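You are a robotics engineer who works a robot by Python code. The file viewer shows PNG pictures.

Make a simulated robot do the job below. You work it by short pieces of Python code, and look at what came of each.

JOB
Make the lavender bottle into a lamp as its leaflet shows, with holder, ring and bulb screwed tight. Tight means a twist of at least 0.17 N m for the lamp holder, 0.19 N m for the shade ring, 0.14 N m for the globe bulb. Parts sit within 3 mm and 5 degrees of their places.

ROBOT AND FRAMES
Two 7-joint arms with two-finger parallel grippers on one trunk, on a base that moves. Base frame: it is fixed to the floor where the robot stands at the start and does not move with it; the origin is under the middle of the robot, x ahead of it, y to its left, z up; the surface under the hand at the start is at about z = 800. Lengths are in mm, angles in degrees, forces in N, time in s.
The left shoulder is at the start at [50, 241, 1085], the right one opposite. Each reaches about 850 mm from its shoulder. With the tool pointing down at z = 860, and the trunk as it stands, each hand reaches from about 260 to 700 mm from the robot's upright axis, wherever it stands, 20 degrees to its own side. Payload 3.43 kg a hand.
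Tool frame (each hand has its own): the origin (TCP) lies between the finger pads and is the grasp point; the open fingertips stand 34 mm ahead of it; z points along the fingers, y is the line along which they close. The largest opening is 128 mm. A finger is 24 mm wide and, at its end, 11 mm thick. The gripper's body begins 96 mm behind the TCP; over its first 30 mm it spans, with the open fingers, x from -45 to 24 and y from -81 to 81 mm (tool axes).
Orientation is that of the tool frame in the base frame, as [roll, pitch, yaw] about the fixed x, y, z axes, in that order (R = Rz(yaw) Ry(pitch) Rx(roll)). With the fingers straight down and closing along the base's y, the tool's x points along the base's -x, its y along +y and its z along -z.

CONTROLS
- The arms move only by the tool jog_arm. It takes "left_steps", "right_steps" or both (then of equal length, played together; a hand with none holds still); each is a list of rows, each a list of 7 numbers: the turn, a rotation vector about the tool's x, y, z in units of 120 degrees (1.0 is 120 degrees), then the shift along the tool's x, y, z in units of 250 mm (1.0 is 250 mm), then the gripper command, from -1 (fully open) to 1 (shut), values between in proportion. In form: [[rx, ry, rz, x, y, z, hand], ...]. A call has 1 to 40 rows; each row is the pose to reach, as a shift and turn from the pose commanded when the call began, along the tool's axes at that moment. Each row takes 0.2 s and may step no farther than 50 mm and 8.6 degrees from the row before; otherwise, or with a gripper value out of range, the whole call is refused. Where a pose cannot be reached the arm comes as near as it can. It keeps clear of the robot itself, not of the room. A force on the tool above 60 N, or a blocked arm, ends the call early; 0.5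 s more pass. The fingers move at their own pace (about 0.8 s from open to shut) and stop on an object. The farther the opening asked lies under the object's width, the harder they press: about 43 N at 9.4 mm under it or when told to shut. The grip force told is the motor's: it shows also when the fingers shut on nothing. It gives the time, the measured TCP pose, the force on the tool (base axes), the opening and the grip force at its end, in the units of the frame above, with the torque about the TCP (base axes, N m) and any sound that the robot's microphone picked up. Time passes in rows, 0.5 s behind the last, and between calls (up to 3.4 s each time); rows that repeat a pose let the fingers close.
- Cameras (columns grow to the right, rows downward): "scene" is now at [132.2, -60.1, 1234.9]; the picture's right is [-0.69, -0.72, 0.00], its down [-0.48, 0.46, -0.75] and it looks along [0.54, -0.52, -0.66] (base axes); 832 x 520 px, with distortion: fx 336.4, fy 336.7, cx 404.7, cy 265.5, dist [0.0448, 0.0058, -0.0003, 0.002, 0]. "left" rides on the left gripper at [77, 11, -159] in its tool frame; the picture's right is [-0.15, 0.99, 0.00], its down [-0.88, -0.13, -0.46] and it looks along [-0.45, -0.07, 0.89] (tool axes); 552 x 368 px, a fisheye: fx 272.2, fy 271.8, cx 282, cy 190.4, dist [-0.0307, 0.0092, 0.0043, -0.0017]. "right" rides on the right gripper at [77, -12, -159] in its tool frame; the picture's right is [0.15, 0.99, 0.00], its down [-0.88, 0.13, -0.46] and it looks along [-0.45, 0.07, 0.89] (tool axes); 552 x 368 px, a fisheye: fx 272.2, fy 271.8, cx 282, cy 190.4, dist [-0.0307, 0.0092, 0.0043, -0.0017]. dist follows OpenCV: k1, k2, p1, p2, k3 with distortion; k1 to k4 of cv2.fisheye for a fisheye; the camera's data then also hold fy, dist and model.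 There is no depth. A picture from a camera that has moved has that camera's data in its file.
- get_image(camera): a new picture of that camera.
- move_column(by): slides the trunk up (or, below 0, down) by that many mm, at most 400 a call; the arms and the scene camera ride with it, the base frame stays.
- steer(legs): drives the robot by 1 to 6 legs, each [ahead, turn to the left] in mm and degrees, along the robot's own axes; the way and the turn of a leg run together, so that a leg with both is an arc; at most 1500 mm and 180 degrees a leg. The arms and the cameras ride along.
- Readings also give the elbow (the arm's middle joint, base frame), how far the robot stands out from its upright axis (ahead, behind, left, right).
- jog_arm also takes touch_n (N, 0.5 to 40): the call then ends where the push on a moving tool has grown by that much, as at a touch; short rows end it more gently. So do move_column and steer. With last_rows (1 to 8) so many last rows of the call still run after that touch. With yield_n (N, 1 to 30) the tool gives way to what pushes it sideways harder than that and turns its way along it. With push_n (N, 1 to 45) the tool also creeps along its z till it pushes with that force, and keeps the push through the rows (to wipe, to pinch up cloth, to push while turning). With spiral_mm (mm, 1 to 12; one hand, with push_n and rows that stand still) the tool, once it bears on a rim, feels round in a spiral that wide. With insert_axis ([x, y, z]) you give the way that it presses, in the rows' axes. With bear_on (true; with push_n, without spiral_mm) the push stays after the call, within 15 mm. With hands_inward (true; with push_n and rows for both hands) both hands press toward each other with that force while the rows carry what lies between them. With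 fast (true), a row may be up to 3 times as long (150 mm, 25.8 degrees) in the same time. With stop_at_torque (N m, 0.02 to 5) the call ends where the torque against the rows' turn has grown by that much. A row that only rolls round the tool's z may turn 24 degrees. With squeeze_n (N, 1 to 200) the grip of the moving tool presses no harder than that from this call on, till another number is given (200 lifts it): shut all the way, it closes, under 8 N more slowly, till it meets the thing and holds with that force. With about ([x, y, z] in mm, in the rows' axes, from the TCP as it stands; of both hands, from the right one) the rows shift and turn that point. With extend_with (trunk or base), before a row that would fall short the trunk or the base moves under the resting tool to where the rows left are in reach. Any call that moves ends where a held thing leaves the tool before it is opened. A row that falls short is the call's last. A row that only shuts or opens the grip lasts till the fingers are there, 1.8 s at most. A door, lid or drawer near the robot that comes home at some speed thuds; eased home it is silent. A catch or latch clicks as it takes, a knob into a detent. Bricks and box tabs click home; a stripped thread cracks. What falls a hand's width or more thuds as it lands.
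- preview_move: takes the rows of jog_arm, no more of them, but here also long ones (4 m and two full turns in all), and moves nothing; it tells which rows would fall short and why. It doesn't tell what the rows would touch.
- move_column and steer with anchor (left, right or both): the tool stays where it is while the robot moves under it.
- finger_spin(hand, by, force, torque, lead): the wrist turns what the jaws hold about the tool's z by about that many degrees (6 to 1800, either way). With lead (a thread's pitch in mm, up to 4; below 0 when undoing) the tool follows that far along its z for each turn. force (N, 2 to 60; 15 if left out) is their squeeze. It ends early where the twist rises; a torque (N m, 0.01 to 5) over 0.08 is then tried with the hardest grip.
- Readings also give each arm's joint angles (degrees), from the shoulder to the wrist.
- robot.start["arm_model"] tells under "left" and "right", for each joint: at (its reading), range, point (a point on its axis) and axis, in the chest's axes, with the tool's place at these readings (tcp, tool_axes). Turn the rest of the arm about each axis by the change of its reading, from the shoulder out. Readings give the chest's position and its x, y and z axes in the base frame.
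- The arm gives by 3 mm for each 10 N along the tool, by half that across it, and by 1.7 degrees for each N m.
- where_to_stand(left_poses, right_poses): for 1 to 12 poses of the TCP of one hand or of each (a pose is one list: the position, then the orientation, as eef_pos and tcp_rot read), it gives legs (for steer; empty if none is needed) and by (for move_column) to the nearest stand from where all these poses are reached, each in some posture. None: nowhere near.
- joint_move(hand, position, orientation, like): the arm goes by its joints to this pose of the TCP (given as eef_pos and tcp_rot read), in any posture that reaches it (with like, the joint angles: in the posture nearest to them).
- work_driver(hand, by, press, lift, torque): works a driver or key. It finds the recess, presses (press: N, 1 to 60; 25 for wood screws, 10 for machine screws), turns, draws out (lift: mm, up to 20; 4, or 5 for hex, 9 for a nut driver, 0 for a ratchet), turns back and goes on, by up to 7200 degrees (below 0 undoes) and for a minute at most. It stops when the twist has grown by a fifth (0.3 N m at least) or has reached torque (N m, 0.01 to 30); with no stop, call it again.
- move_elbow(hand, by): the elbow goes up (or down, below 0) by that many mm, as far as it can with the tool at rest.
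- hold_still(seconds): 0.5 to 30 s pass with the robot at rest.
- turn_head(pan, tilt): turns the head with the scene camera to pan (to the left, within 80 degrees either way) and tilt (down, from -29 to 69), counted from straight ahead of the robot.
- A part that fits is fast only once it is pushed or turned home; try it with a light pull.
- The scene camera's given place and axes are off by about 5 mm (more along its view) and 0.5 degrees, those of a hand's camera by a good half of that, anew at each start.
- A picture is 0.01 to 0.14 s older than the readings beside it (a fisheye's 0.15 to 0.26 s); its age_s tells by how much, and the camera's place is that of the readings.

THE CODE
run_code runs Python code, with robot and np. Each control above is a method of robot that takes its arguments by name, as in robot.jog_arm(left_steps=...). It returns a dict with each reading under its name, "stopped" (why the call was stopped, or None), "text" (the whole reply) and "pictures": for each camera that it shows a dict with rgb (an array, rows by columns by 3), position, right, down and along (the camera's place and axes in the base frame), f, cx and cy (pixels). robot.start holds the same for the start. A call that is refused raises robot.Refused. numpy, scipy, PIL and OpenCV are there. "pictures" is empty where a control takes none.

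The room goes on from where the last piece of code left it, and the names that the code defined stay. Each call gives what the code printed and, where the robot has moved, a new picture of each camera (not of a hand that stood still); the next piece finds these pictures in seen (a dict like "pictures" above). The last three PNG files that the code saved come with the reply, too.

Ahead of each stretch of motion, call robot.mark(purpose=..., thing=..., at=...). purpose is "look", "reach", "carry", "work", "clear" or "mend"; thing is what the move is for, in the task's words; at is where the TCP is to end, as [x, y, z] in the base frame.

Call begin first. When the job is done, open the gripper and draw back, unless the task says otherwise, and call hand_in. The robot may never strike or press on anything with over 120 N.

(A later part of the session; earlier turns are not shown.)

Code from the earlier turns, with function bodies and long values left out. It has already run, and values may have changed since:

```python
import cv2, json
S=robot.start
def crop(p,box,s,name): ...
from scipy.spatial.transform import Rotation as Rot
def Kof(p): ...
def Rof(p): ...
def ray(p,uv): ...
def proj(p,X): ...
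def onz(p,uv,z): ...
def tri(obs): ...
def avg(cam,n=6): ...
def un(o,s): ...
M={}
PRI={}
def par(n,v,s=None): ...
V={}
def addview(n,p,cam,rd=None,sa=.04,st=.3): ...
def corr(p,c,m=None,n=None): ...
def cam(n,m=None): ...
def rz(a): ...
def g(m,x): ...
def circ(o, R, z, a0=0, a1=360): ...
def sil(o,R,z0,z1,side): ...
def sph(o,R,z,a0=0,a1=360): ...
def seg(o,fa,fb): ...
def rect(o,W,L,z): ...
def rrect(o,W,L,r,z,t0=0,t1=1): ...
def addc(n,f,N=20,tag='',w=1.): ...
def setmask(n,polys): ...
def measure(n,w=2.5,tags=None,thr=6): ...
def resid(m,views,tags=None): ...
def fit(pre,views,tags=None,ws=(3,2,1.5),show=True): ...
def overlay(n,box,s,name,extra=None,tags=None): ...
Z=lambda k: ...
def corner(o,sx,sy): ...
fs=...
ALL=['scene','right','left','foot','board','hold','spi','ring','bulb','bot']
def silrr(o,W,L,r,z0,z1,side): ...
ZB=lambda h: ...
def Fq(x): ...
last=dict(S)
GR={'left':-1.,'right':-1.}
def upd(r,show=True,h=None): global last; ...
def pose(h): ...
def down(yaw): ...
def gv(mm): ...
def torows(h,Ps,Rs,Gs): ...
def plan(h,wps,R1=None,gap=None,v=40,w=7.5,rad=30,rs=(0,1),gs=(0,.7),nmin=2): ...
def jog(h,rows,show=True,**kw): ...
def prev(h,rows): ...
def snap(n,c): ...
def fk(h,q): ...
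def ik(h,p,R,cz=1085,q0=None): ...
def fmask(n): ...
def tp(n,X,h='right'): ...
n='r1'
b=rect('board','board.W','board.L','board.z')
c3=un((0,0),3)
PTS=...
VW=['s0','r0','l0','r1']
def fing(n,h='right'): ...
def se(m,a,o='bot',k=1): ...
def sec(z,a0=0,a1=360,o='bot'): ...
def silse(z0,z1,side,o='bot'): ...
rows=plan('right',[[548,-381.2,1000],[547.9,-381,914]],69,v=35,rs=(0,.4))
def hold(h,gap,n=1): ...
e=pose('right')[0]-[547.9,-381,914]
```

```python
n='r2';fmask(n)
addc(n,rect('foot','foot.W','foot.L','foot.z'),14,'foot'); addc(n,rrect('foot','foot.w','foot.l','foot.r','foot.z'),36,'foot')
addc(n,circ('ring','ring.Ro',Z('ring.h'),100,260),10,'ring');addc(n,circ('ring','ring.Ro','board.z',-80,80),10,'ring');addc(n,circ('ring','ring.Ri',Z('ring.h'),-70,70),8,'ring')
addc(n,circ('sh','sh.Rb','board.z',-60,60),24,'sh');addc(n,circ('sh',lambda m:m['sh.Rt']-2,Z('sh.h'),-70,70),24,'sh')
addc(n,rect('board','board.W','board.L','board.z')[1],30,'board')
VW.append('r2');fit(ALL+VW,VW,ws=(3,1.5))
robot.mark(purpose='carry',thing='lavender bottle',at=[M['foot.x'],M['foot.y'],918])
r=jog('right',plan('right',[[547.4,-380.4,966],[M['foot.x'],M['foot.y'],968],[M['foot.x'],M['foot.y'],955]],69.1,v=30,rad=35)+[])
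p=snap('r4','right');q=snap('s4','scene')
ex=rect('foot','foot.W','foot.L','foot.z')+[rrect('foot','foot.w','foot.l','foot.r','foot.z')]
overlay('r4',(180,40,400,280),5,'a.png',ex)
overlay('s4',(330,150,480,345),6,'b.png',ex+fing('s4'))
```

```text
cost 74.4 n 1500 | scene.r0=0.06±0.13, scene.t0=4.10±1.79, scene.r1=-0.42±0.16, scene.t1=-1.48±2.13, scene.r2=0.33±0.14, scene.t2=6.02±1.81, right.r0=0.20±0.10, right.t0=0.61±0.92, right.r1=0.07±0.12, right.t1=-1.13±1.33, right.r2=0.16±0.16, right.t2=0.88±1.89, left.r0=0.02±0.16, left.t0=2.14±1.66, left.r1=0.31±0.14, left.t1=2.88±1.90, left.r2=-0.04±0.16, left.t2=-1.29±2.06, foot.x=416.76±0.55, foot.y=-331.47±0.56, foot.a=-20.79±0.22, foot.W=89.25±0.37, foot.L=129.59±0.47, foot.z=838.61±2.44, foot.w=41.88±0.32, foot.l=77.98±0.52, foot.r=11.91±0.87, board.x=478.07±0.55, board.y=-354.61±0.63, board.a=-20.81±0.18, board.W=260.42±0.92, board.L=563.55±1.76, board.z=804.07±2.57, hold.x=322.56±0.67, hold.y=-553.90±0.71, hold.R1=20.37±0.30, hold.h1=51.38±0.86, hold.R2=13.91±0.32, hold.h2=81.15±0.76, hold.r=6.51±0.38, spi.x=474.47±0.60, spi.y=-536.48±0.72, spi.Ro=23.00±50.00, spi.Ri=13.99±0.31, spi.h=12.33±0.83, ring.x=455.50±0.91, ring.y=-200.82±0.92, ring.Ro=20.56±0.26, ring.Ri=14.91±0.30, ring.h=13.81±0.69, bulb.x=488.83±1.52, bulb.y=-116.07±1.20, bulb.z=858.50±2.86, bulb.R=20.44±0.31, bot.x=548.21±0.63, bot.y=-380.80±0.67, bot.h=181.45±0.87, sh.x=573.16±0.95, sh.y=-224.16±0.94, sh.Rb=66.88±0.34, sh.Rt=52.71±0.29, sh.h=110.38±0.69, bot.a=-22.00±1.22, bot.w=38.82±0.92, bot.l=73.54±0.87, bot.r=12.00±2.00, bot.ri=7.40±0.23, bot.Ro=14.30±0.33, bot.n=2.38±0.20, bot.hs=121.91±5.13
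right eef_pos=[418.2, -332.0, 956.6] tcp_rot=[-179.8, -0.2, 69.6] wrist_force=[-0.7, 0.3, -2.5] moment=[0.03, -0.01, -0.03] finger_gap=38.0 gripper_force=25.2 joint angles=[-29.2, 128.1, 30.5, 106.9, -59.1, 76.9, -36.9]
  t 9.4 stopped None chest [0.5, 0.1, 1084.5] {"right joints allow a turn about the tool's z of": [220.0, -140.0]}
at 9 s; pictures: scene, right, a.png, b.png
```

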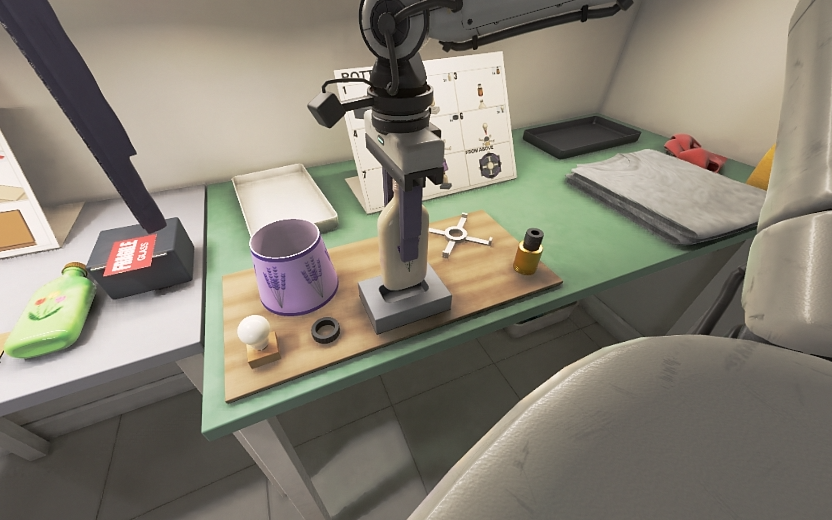

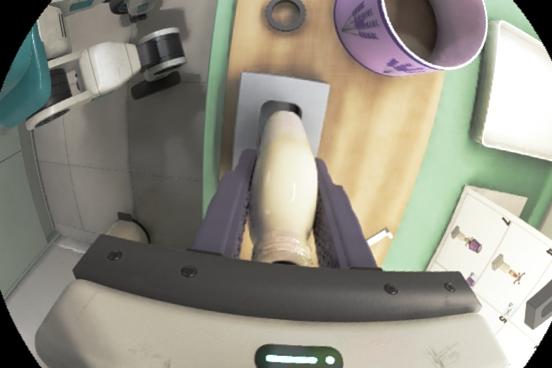

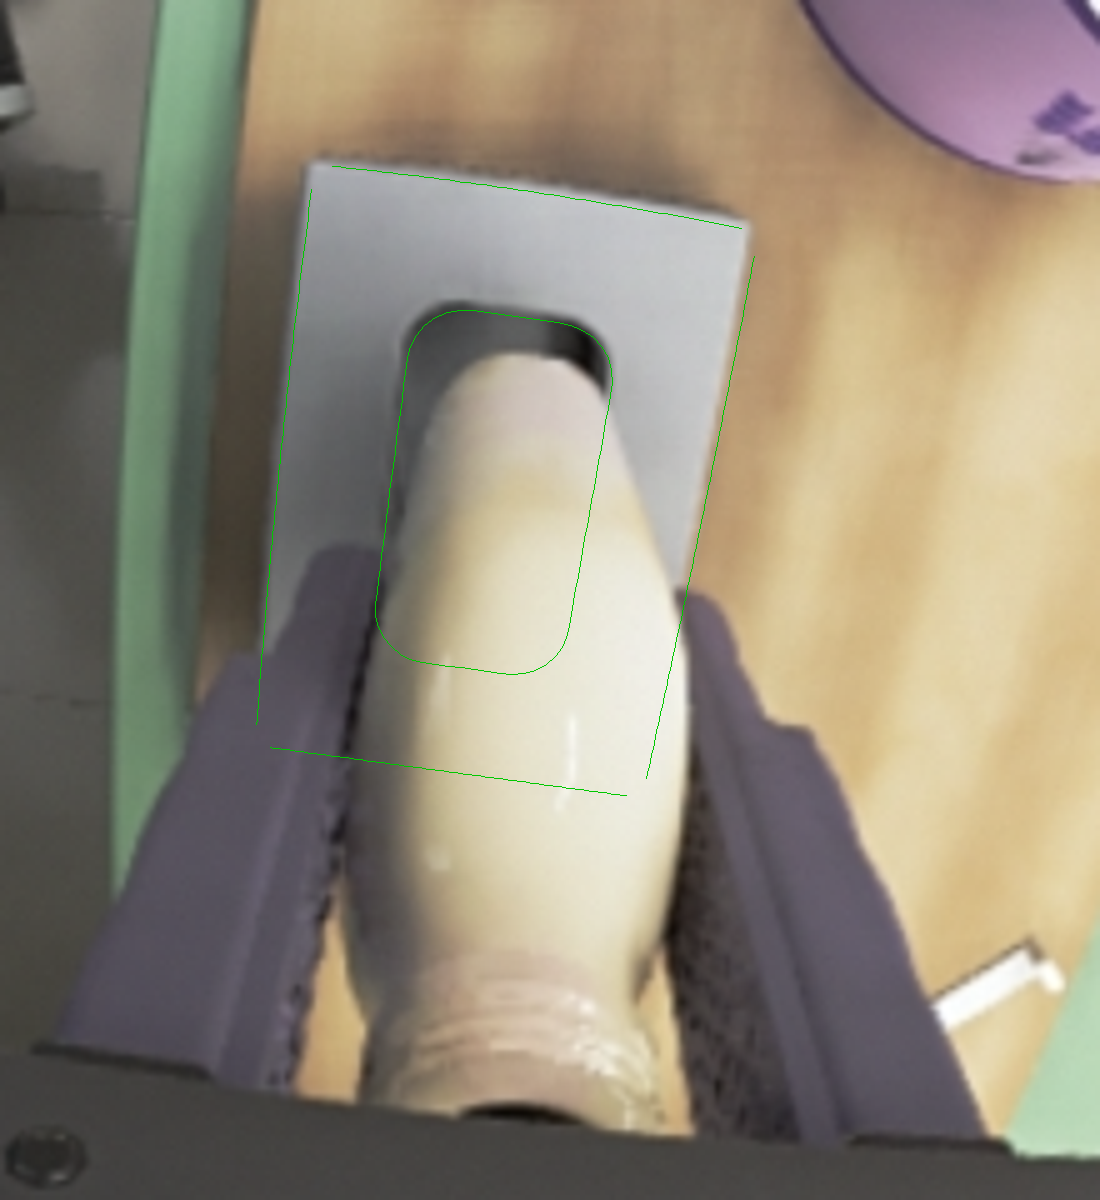

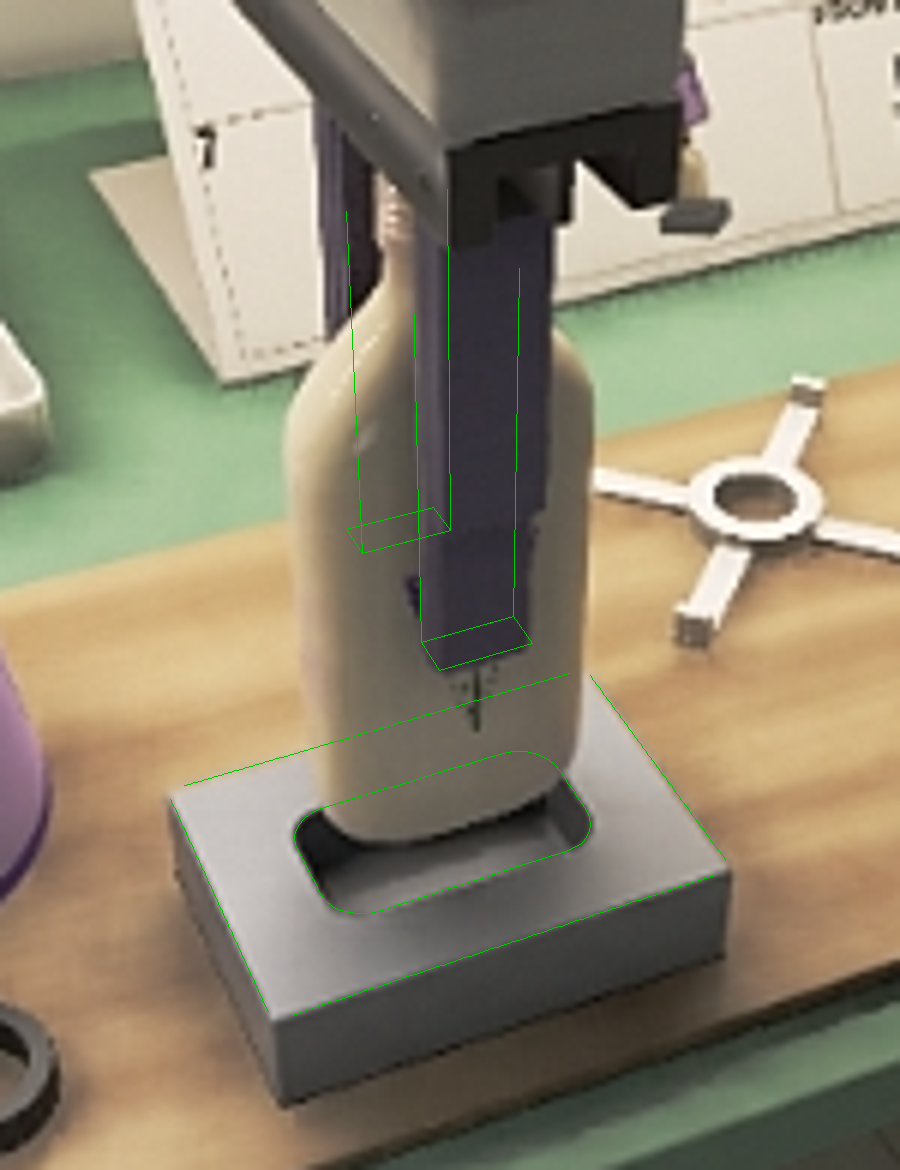

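```python
def snap(n,c,sa=.12,st=.4):
    r=robot.get_image(camera=c); upd(r,False); addview(n,r['pictures'][c],c,{k:v for k,v in last.items() if k!='pictures'},sa,st)
    if c!='scene': fmask(n)
    return r['pictures'][c]
old=V['r4']['p']
p=snap('r5','right');print(last['text'])
print(old['position'],p['position'],old['along'].tolist(),p['along'].tolist())
n='r5'
R_=rect('foot','foot.W','foot.L','foot.z')
addc(n,R_[2],20,'foot');addc(n,[seg('foot',lambda m,s=s:(s*m['foot.W']/2,-15,m['foot.z']),lambda m,s=s:(s*m['foot.W']/2,m['foot.L']/2,m['foot.z'])) for s in (1,-1)],14,'foot')
addc(n,rrect('foot','foot.w','foot.l','foot.r','foot.z',.13,.45),20,'foot')
addc(n,circ('ring','ring.Ro',Z('ring.h'),100,260),10,'ring');addc(n,circ('ring','ring.Ro','board.z',-80,80),10,'ring');addc(n,circ('ring','ring.Ri',Z('ring.h'),-70,70),8,'ring')
addc(n,circ('sh','sh.Rb','board.z',-60,60),24,'sh');addc(n,circ('sh',lambda m:m['sh.Rt']-2,Z('sh.h'),-70,70),24,'sh')
addc(n,rect('board','board.W','board.L','board.z')[1],30,'board')
for v in VW:
    for i in range(3): PRI[f'{v}.r{i}']=(0,.12);PRI[f'{v}.t{i}']=(0,.4)
VW.append(n);fit(ALL+VW,VW,ws=(3,1.5))
def vo(): 
    for v in VW: print(v,np.array([M[f'{v}.{k}{i}'] for k in 'rt' for i in range(3)]))
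vo()
overlay('r5',(180,0,500,280),4,'a.png',ex)
```

```text
taken
[ 437.  -257.4 1113.8] [ 437.  -257.4 1113.8] [-0.0964, -0.4398, -0.8929] [-0.0964, -0.4398, -0.8929]
cost 86.5 n 1650 | scene.r0=0.04±0.17, scene.t0=2.98±1.74, scene.r1=-0.36±0.18, scene.t1=-0.69±2.10, scene.r2=0.41±0.16, scene.t2=5.23±1.79, right.r0=0.18±0.11, right.t0=0.86±0.93, right.r1=0.10±0.12, right.t1=-1.51±1.36, right.r2=0.36±0.16, right.t2=0.94±1.89, left.r0=0.00±0.18, left.t0=3.43±1.66, left.r1=0.29±0.16, left.t1=3.19±1.87, left.r2=0.06±0.17, left.t2=-1.57±2.05, foot.x=417.13±0.68, foot.y=-330.64±0.71, foot.a=-20.91±0.20, foot.W=89.40±0.34, foot.L=129.83±0.45, foot.z=837.51±2.43, foot.w=41.96±0.31, foot.l=78.24±0.46, foot.r=11.78±0.72, board.x=478.64±0.72, board.y=-353.88±0.82, board.a=-20.95±0.17, board.W=261.21±0.88, board.L=564.78±1.75, board.z=802.79±2.54, hold.x=322.16±0.80, hold.y=-553.32±0.87, hold.R1=20.43±0.30, hold.h1=51.48±0.85, hold.R2=13.89±0.32, hold.h2=81.33±0.76, hold.r=6.52±0.37, spi.x=474.72±0.87, spi.y=-536.45±0.95, spi.Ro=23.00±50.00, spi.Ri=13.98±0.30, spi.h=11.82±0.83, ring.x=455.90±0.92, ring.y=-199.84±0.99, ring.Ro=20.64±0.24, ring.Ri=15.02±0.27, ring.h=14.20±0.63, bulb.x=489.75±1.52, bulb.y=-114.93±1.24, bulb.z=857.64±2.84, bulb.R=20.48±0.31, bot.x=548.68±0.81, bot.y=-380.39±0.81, bot.h=181.98±0.87, sh.x=574.04±1.00, sh.y=-223.43±1.01, sh.Rb=66.91±0.32, sh.Rt=52.76±0.28, sh.h=111.04±0.68, bot.a=-22.26±1.25, bot.w=39.03±0.91, bot.l=73.53±0.86, bot.r=12.00±2.00, bot.ri=7.39±0.24, bot.Ro=14.28±0.33, bot.n=2.36±0.19, bot.hs=121.70±5.12
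s0 [ 0.   -0.02  0.02  0.02 -0.    0.03]
r0 [-0.02 -0.01  0.01  0.01  0.01 -0.12]
l0 [ 0.    0.05  0.01  0.06  0.06 -0.03]
r1 [ 0.14  0.02 -0.21 -0.19 -0.11  0.24]
r2 [-0.01 -0.06  0.1   0.13 -0.24 -0.19]
r5 [-0.09  0.07  0.16  0.06  0.31  0.08]
at 9 s; pictures: a.png
```

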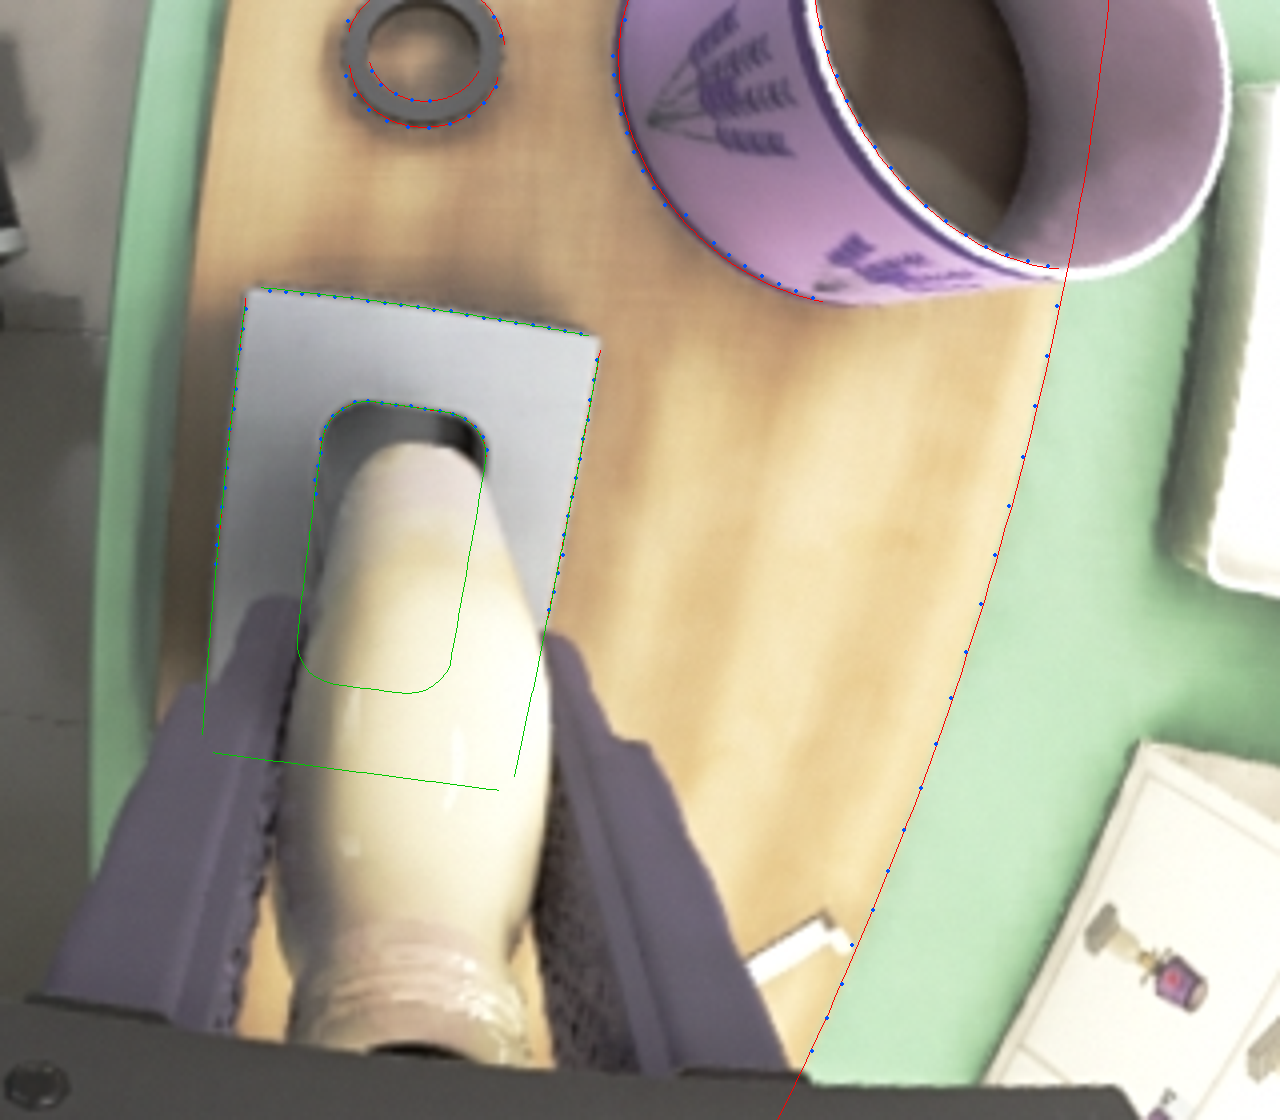

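```python
def carry(a,b,X):
    A,B=cam(a),cam(b); return B['position']+(np.array(X)-A['position'])@Rof(A)@Rof(B).T
b0=np.array([M['bot.x'],M['bot.y'],M['board.z']])+rz(-21)@[.5,0,0]
bb=carry('r2','r5',[b0,b0+[0,0,180],b0+rz(-21.3)@[0,100,0]]);print(bb, np.degrees(np.arctan2(*(bb[2]-bb[0])[1::-1])))
p0,R0=pose('right');R1=down(69.2)
off=R0.inv().apply(bb[0]-p0); print(off)
tgt=np.array([M['foot.x'],M['foot.y'],M['foot.z']+4])-R1.apply(off);print(tgt)
r=jog('right',plan('right',[tgt,tgt-[0,0,40]],R1,v=5,rad=3,rs=(0,.2)),touch_n=4)
print(r['text'][:200])
p=snap('r6','right');q=snap('s6','scene')
overlay('r6',(180,40,400,280),5,'a.png',ex)
overlay('s6',(330,150,480,345),6,'b.png',ex+fing('s6'))
```

```text
[[ 420.74 -333.57  847.2 ]
 [ 420.75 -334.52 1027.2 ]
 [ 456.32 -240.12  847.69]] 69.15923949491348
[ -0.97   3.31 109.39]
[ 414.38 -328.56  950.9 ]
right eef_pos=[414.9, -328.1, 923.0] tcp_rot=[179.2, 0.1, 69.1] wrist_force=[3.2, 0.1, -1.0] moment=[-0.09, -0.21, 0.03] finger_gap=38.0 gripper_force=25.1 joint angles=[-31.1, 127.9, 28.3, 110.8, -62.8, 71.4, -33.3]
  t 12.0 stopped stopped in row 11 (right hand): the force on the tool changed by as much as was asked; the commanded pose now lies on the row's line, as far along as the tool got chest [0.1, 1.1, 1084.2] {"right joints allow a turn about the tool's z of": [220.0, -140.0], 'stopped in row 11 (right hand)': "the force on the tool changed by as much as was asked; the commanded pose now lies on the row's line, as far along as the tool got"}
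clock: 12.0
left_eef_pos: [372.0, -7.5, 1144.5]
left_tcp_rot: [180.0, 0.1, -180.0]
left_wrist_force: [-0.3, 0.0, -0.3]
left_moment: [0.0, 0.0, 0.02]
left_finger_gap: 128.0
left_gripper_force: 0.1
left
at 12 s; pictures: scene, right, a.png, b.png
```

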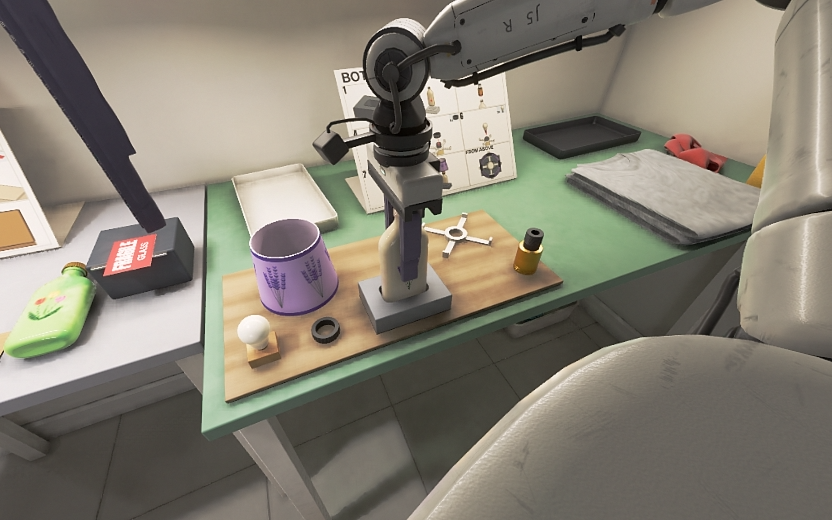

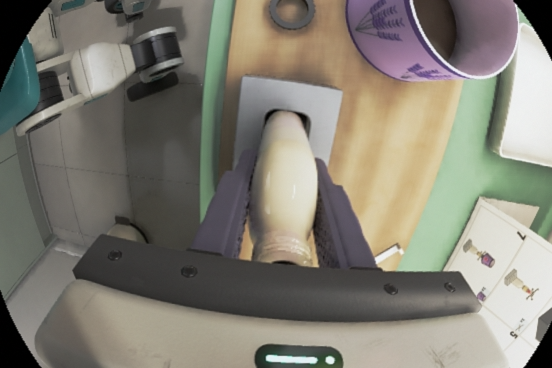

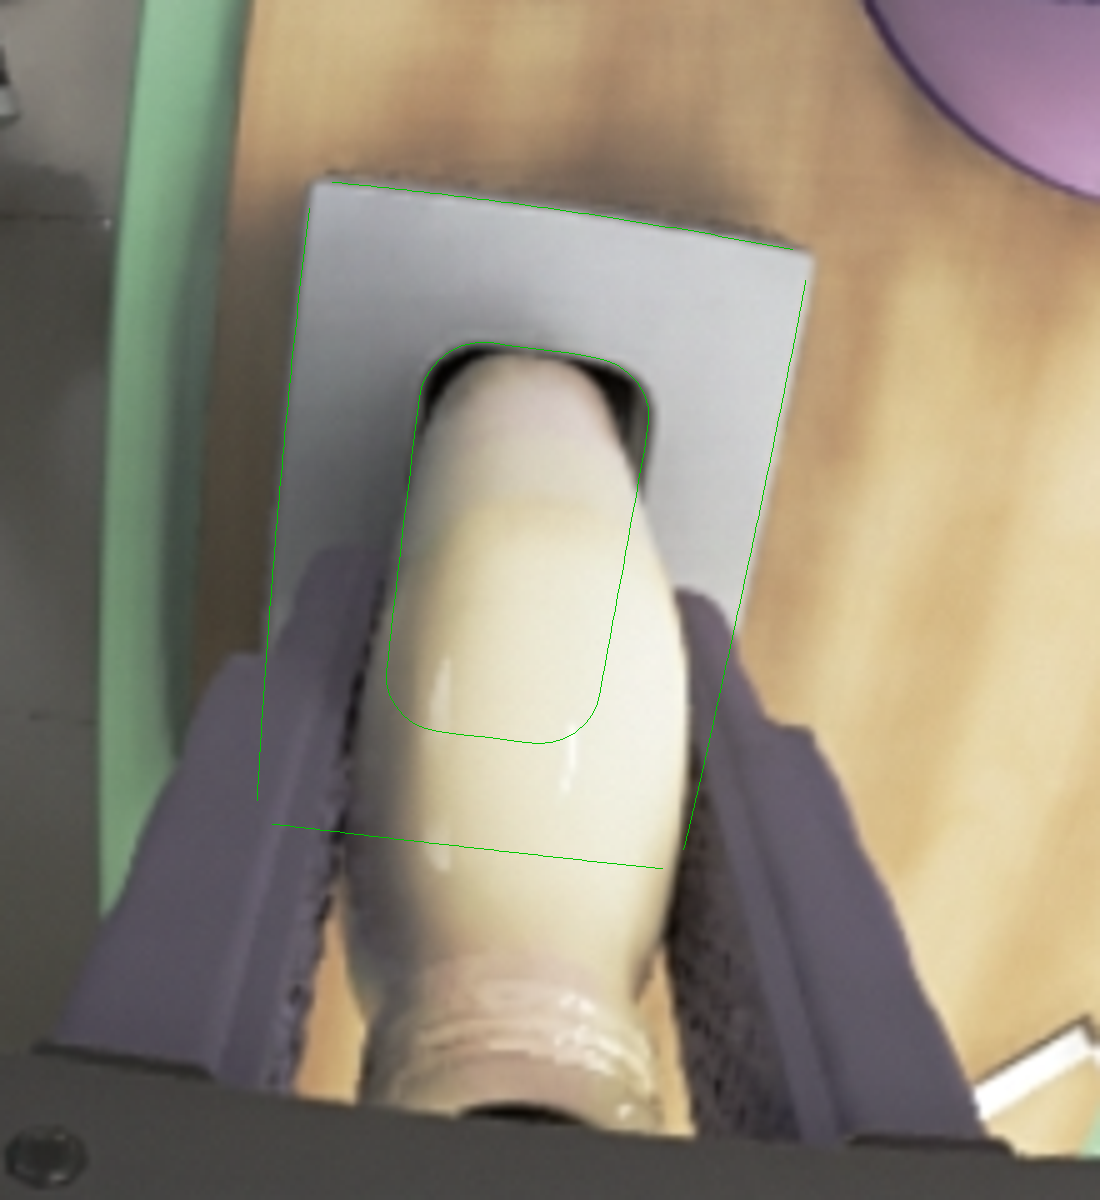

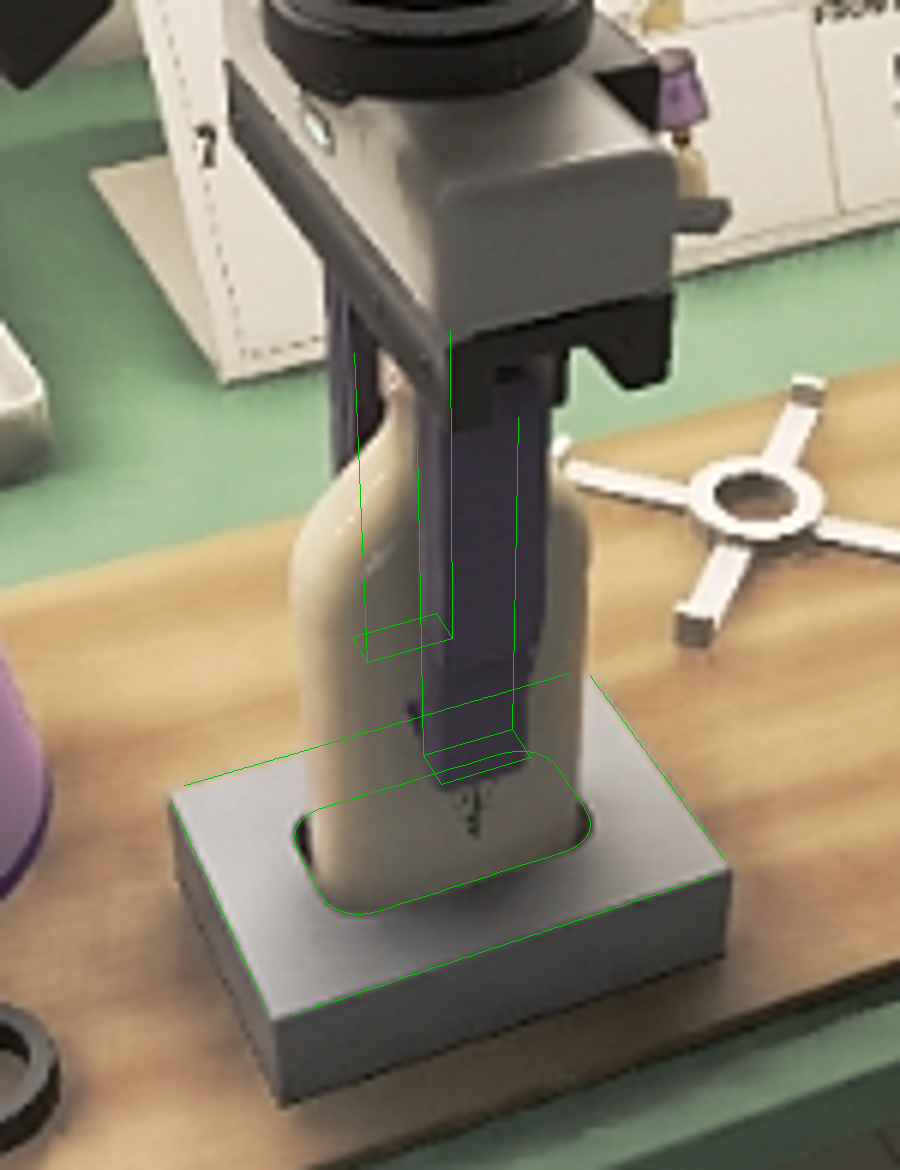

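```python
p0,R0=pose('right');d=rz(-21)@[1.3,0,0]
R1=Rot.from_euler('xyz',[179.5,0.1,69.1],degrees=True)
r=jog('right',torows('right',[p0+d-[0,0,z] for z in (1,3,5,7,9,11,13)],[R1]*7,[1]*7),touch_n=6)
```

```text
right eef_pos=[416.3, -327.3, 924.0] tcp_rot=[179.8, 0.2, 69.1] wrist_force=[1.5, -0.6, 0.6] moment=[-0.08, -0.09, 0.03] finger_gap=38.0 gripper_force=25.2 joint angles=[-31.7, 128.4, 28.4, 110.2, -62.3, 71.6, -33.7]
  t 13.3 stopped stopped in row 4 (right hand): the force on the tool changed by as much as was asked; the commanded pose now lies on the row's line, as far along as the tool got chest [-0.2, 1.1, 1084.2] {"right joints allow a turn about the tool's z of": [220.0, -140.0], 'stopped in row 4 (right hand)': "the force on the tool changed by as much as was asked; the commanded pose now lies on the row's line, as far along as the tool got"}
at 13 s; pictures: scene
```

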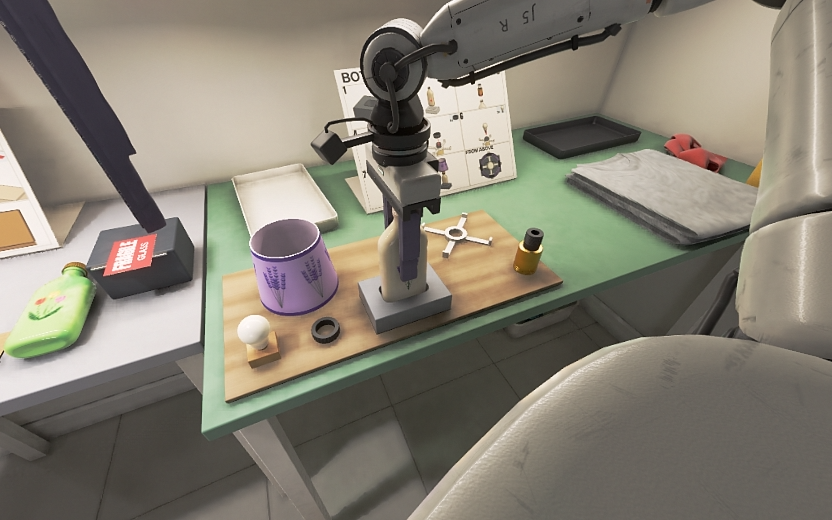

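```python
robot.mark(purpose='clear',thing='lavender bottle',at=[416,-329,1050])
rows=[[0,0,0,0,0,0,gv(66)]]*4
GR['right']=gv(66)
rows+=plan('right',[[416,-329,1050]],90,v=35,rs=(.55,1))
r=jog('right',rows)
p=snap('r7','right');q=snap('s7','scene')
overlay('r1',(140,55,230,165),8,'c.png',[rrect('foot','foot.w','foot.l','foot.r',lambda m:m['foot.z']-22)])
overlay('r7',(130,0,470,280),4,'a.png',ex)
overlay('s7',(330,150,480,345),6,'b.png',ex+fing('s7'))
```

```text
right eef_pos=[414.6, -332.4, 1048.3] tcp_rot=[-179.5, -0.4, 89.9] wrist_force=[-0.4, -0.7, -0.4] moment=[0.0, -0.01, -0.01] finger_gap=66.1 gripper_force=0.1 joint angles=[-23.6, 130.3, 37.0, 98.8, -52.5, 90.8, -59.7]
  t 16.4 stopped None chest [-0.1, 1.1, 1084.2] {"right joints allow a turn about the tool's z of": [240.0, -120.0]}
at 16 s; pictures: scene, right, c.png, a.png, b.png
```

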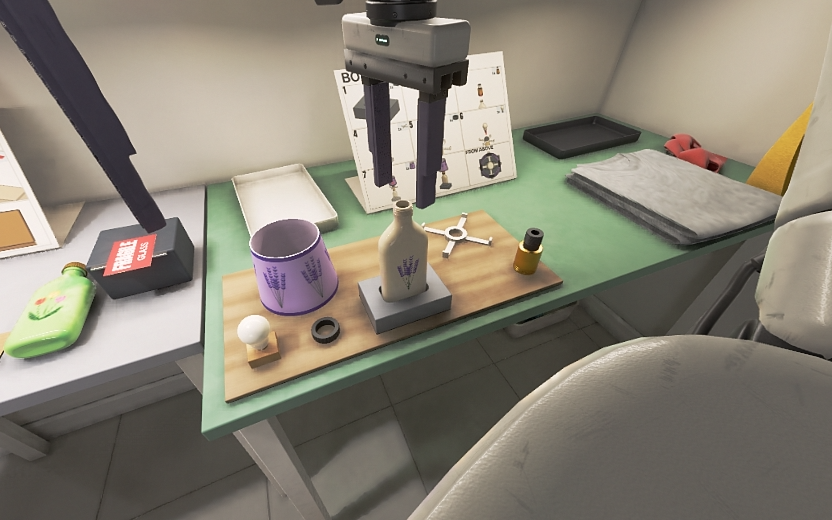

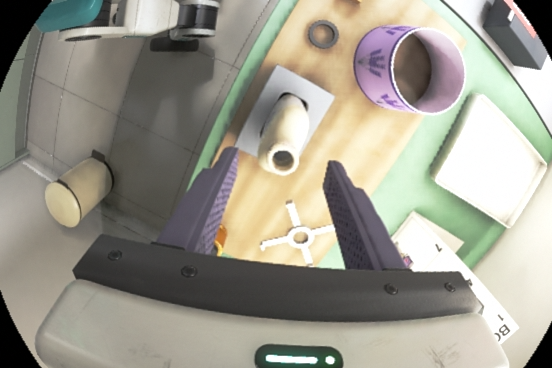

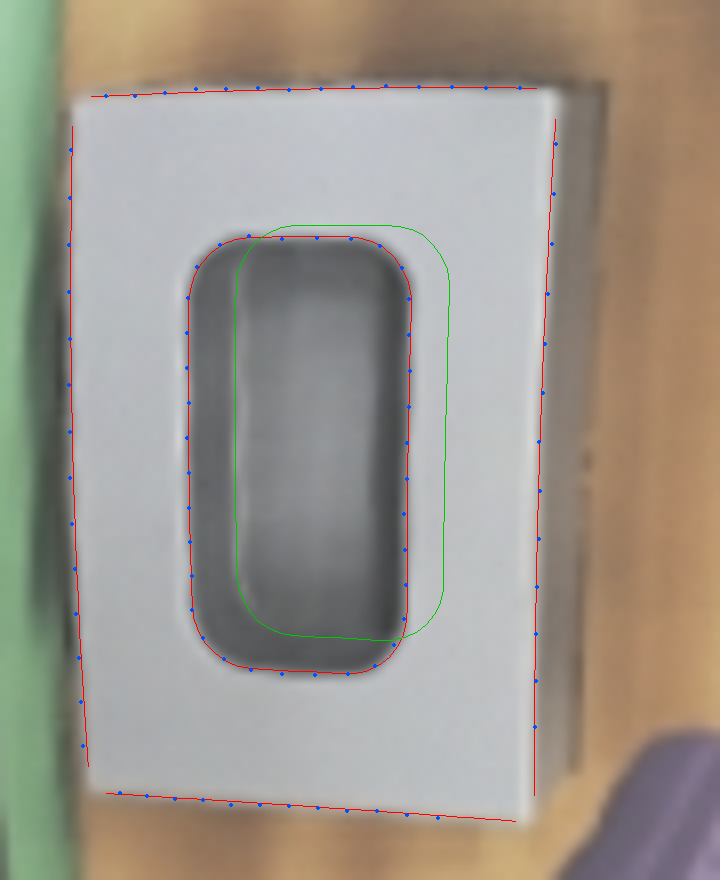

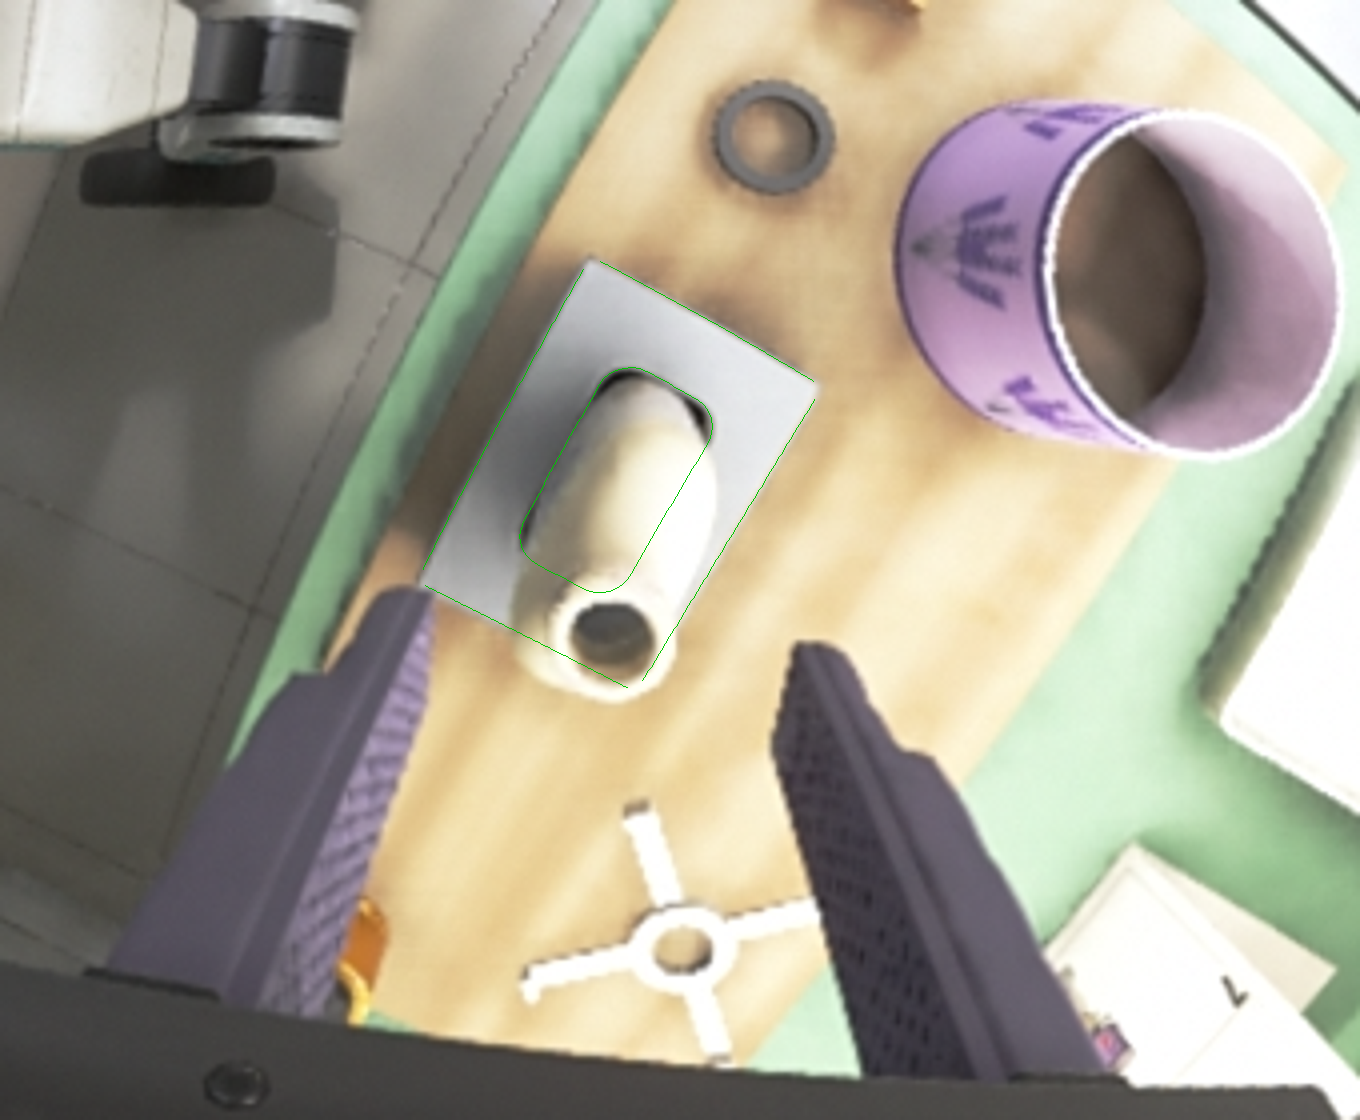

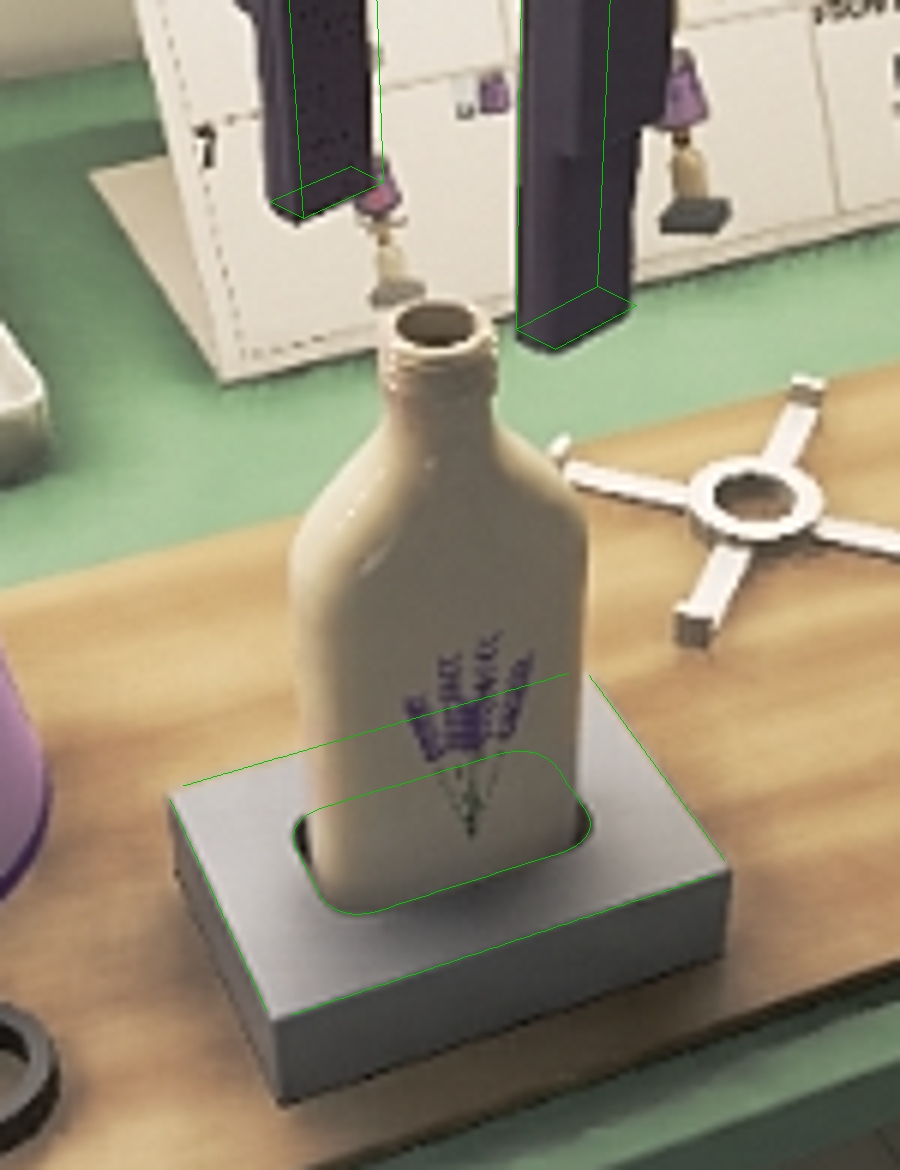

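```python
robot.mark(purpose='reach',thing='lamp holder',at=[322,-553,852])
rows=plan('right',[[385,-410,1045],[322,-553.3,975],[322,-553.3,930]],160,66,rad=50)
prev('right',rows)
r=jog('right',rows)
p=snap('r8','right');q=snap('s8','scene')
exh=[circ('hold','hold.r',Z('hold.h2')),circ('hold','hold.R2',Z('hold.h2')),circ('hold','hold.R1',Z('hold.h1')),circ('hold','hold.R1','board.z')]
overlay('r8',(130,0,470,280),4,'a.png',exh+fing('r8')+rect('board','board.W','board.L','board.z'))
```

```text
11 rows: every row is in reach
right eef_pos=[322.5, -551.0, 930.0] tcp_rot=[-180.0, 0.4, 160.2] wrist_force=[0.2, -0.1, 0.1] moment=[0.0, 0.0, 0.01] finger_gap=66.1 gripper_force=0.1 joint angles=[35.8, 105.7, -32.9, 101.0, -76.9, 91.0, -157.9]
  t 19.7 stopped None chest [-0.1, 1.2, 1084.4] {"right joints allow a turn about the tool's z of": [360.0, -10.0]}
at 20 s; pictures: scene, right, a.png
```

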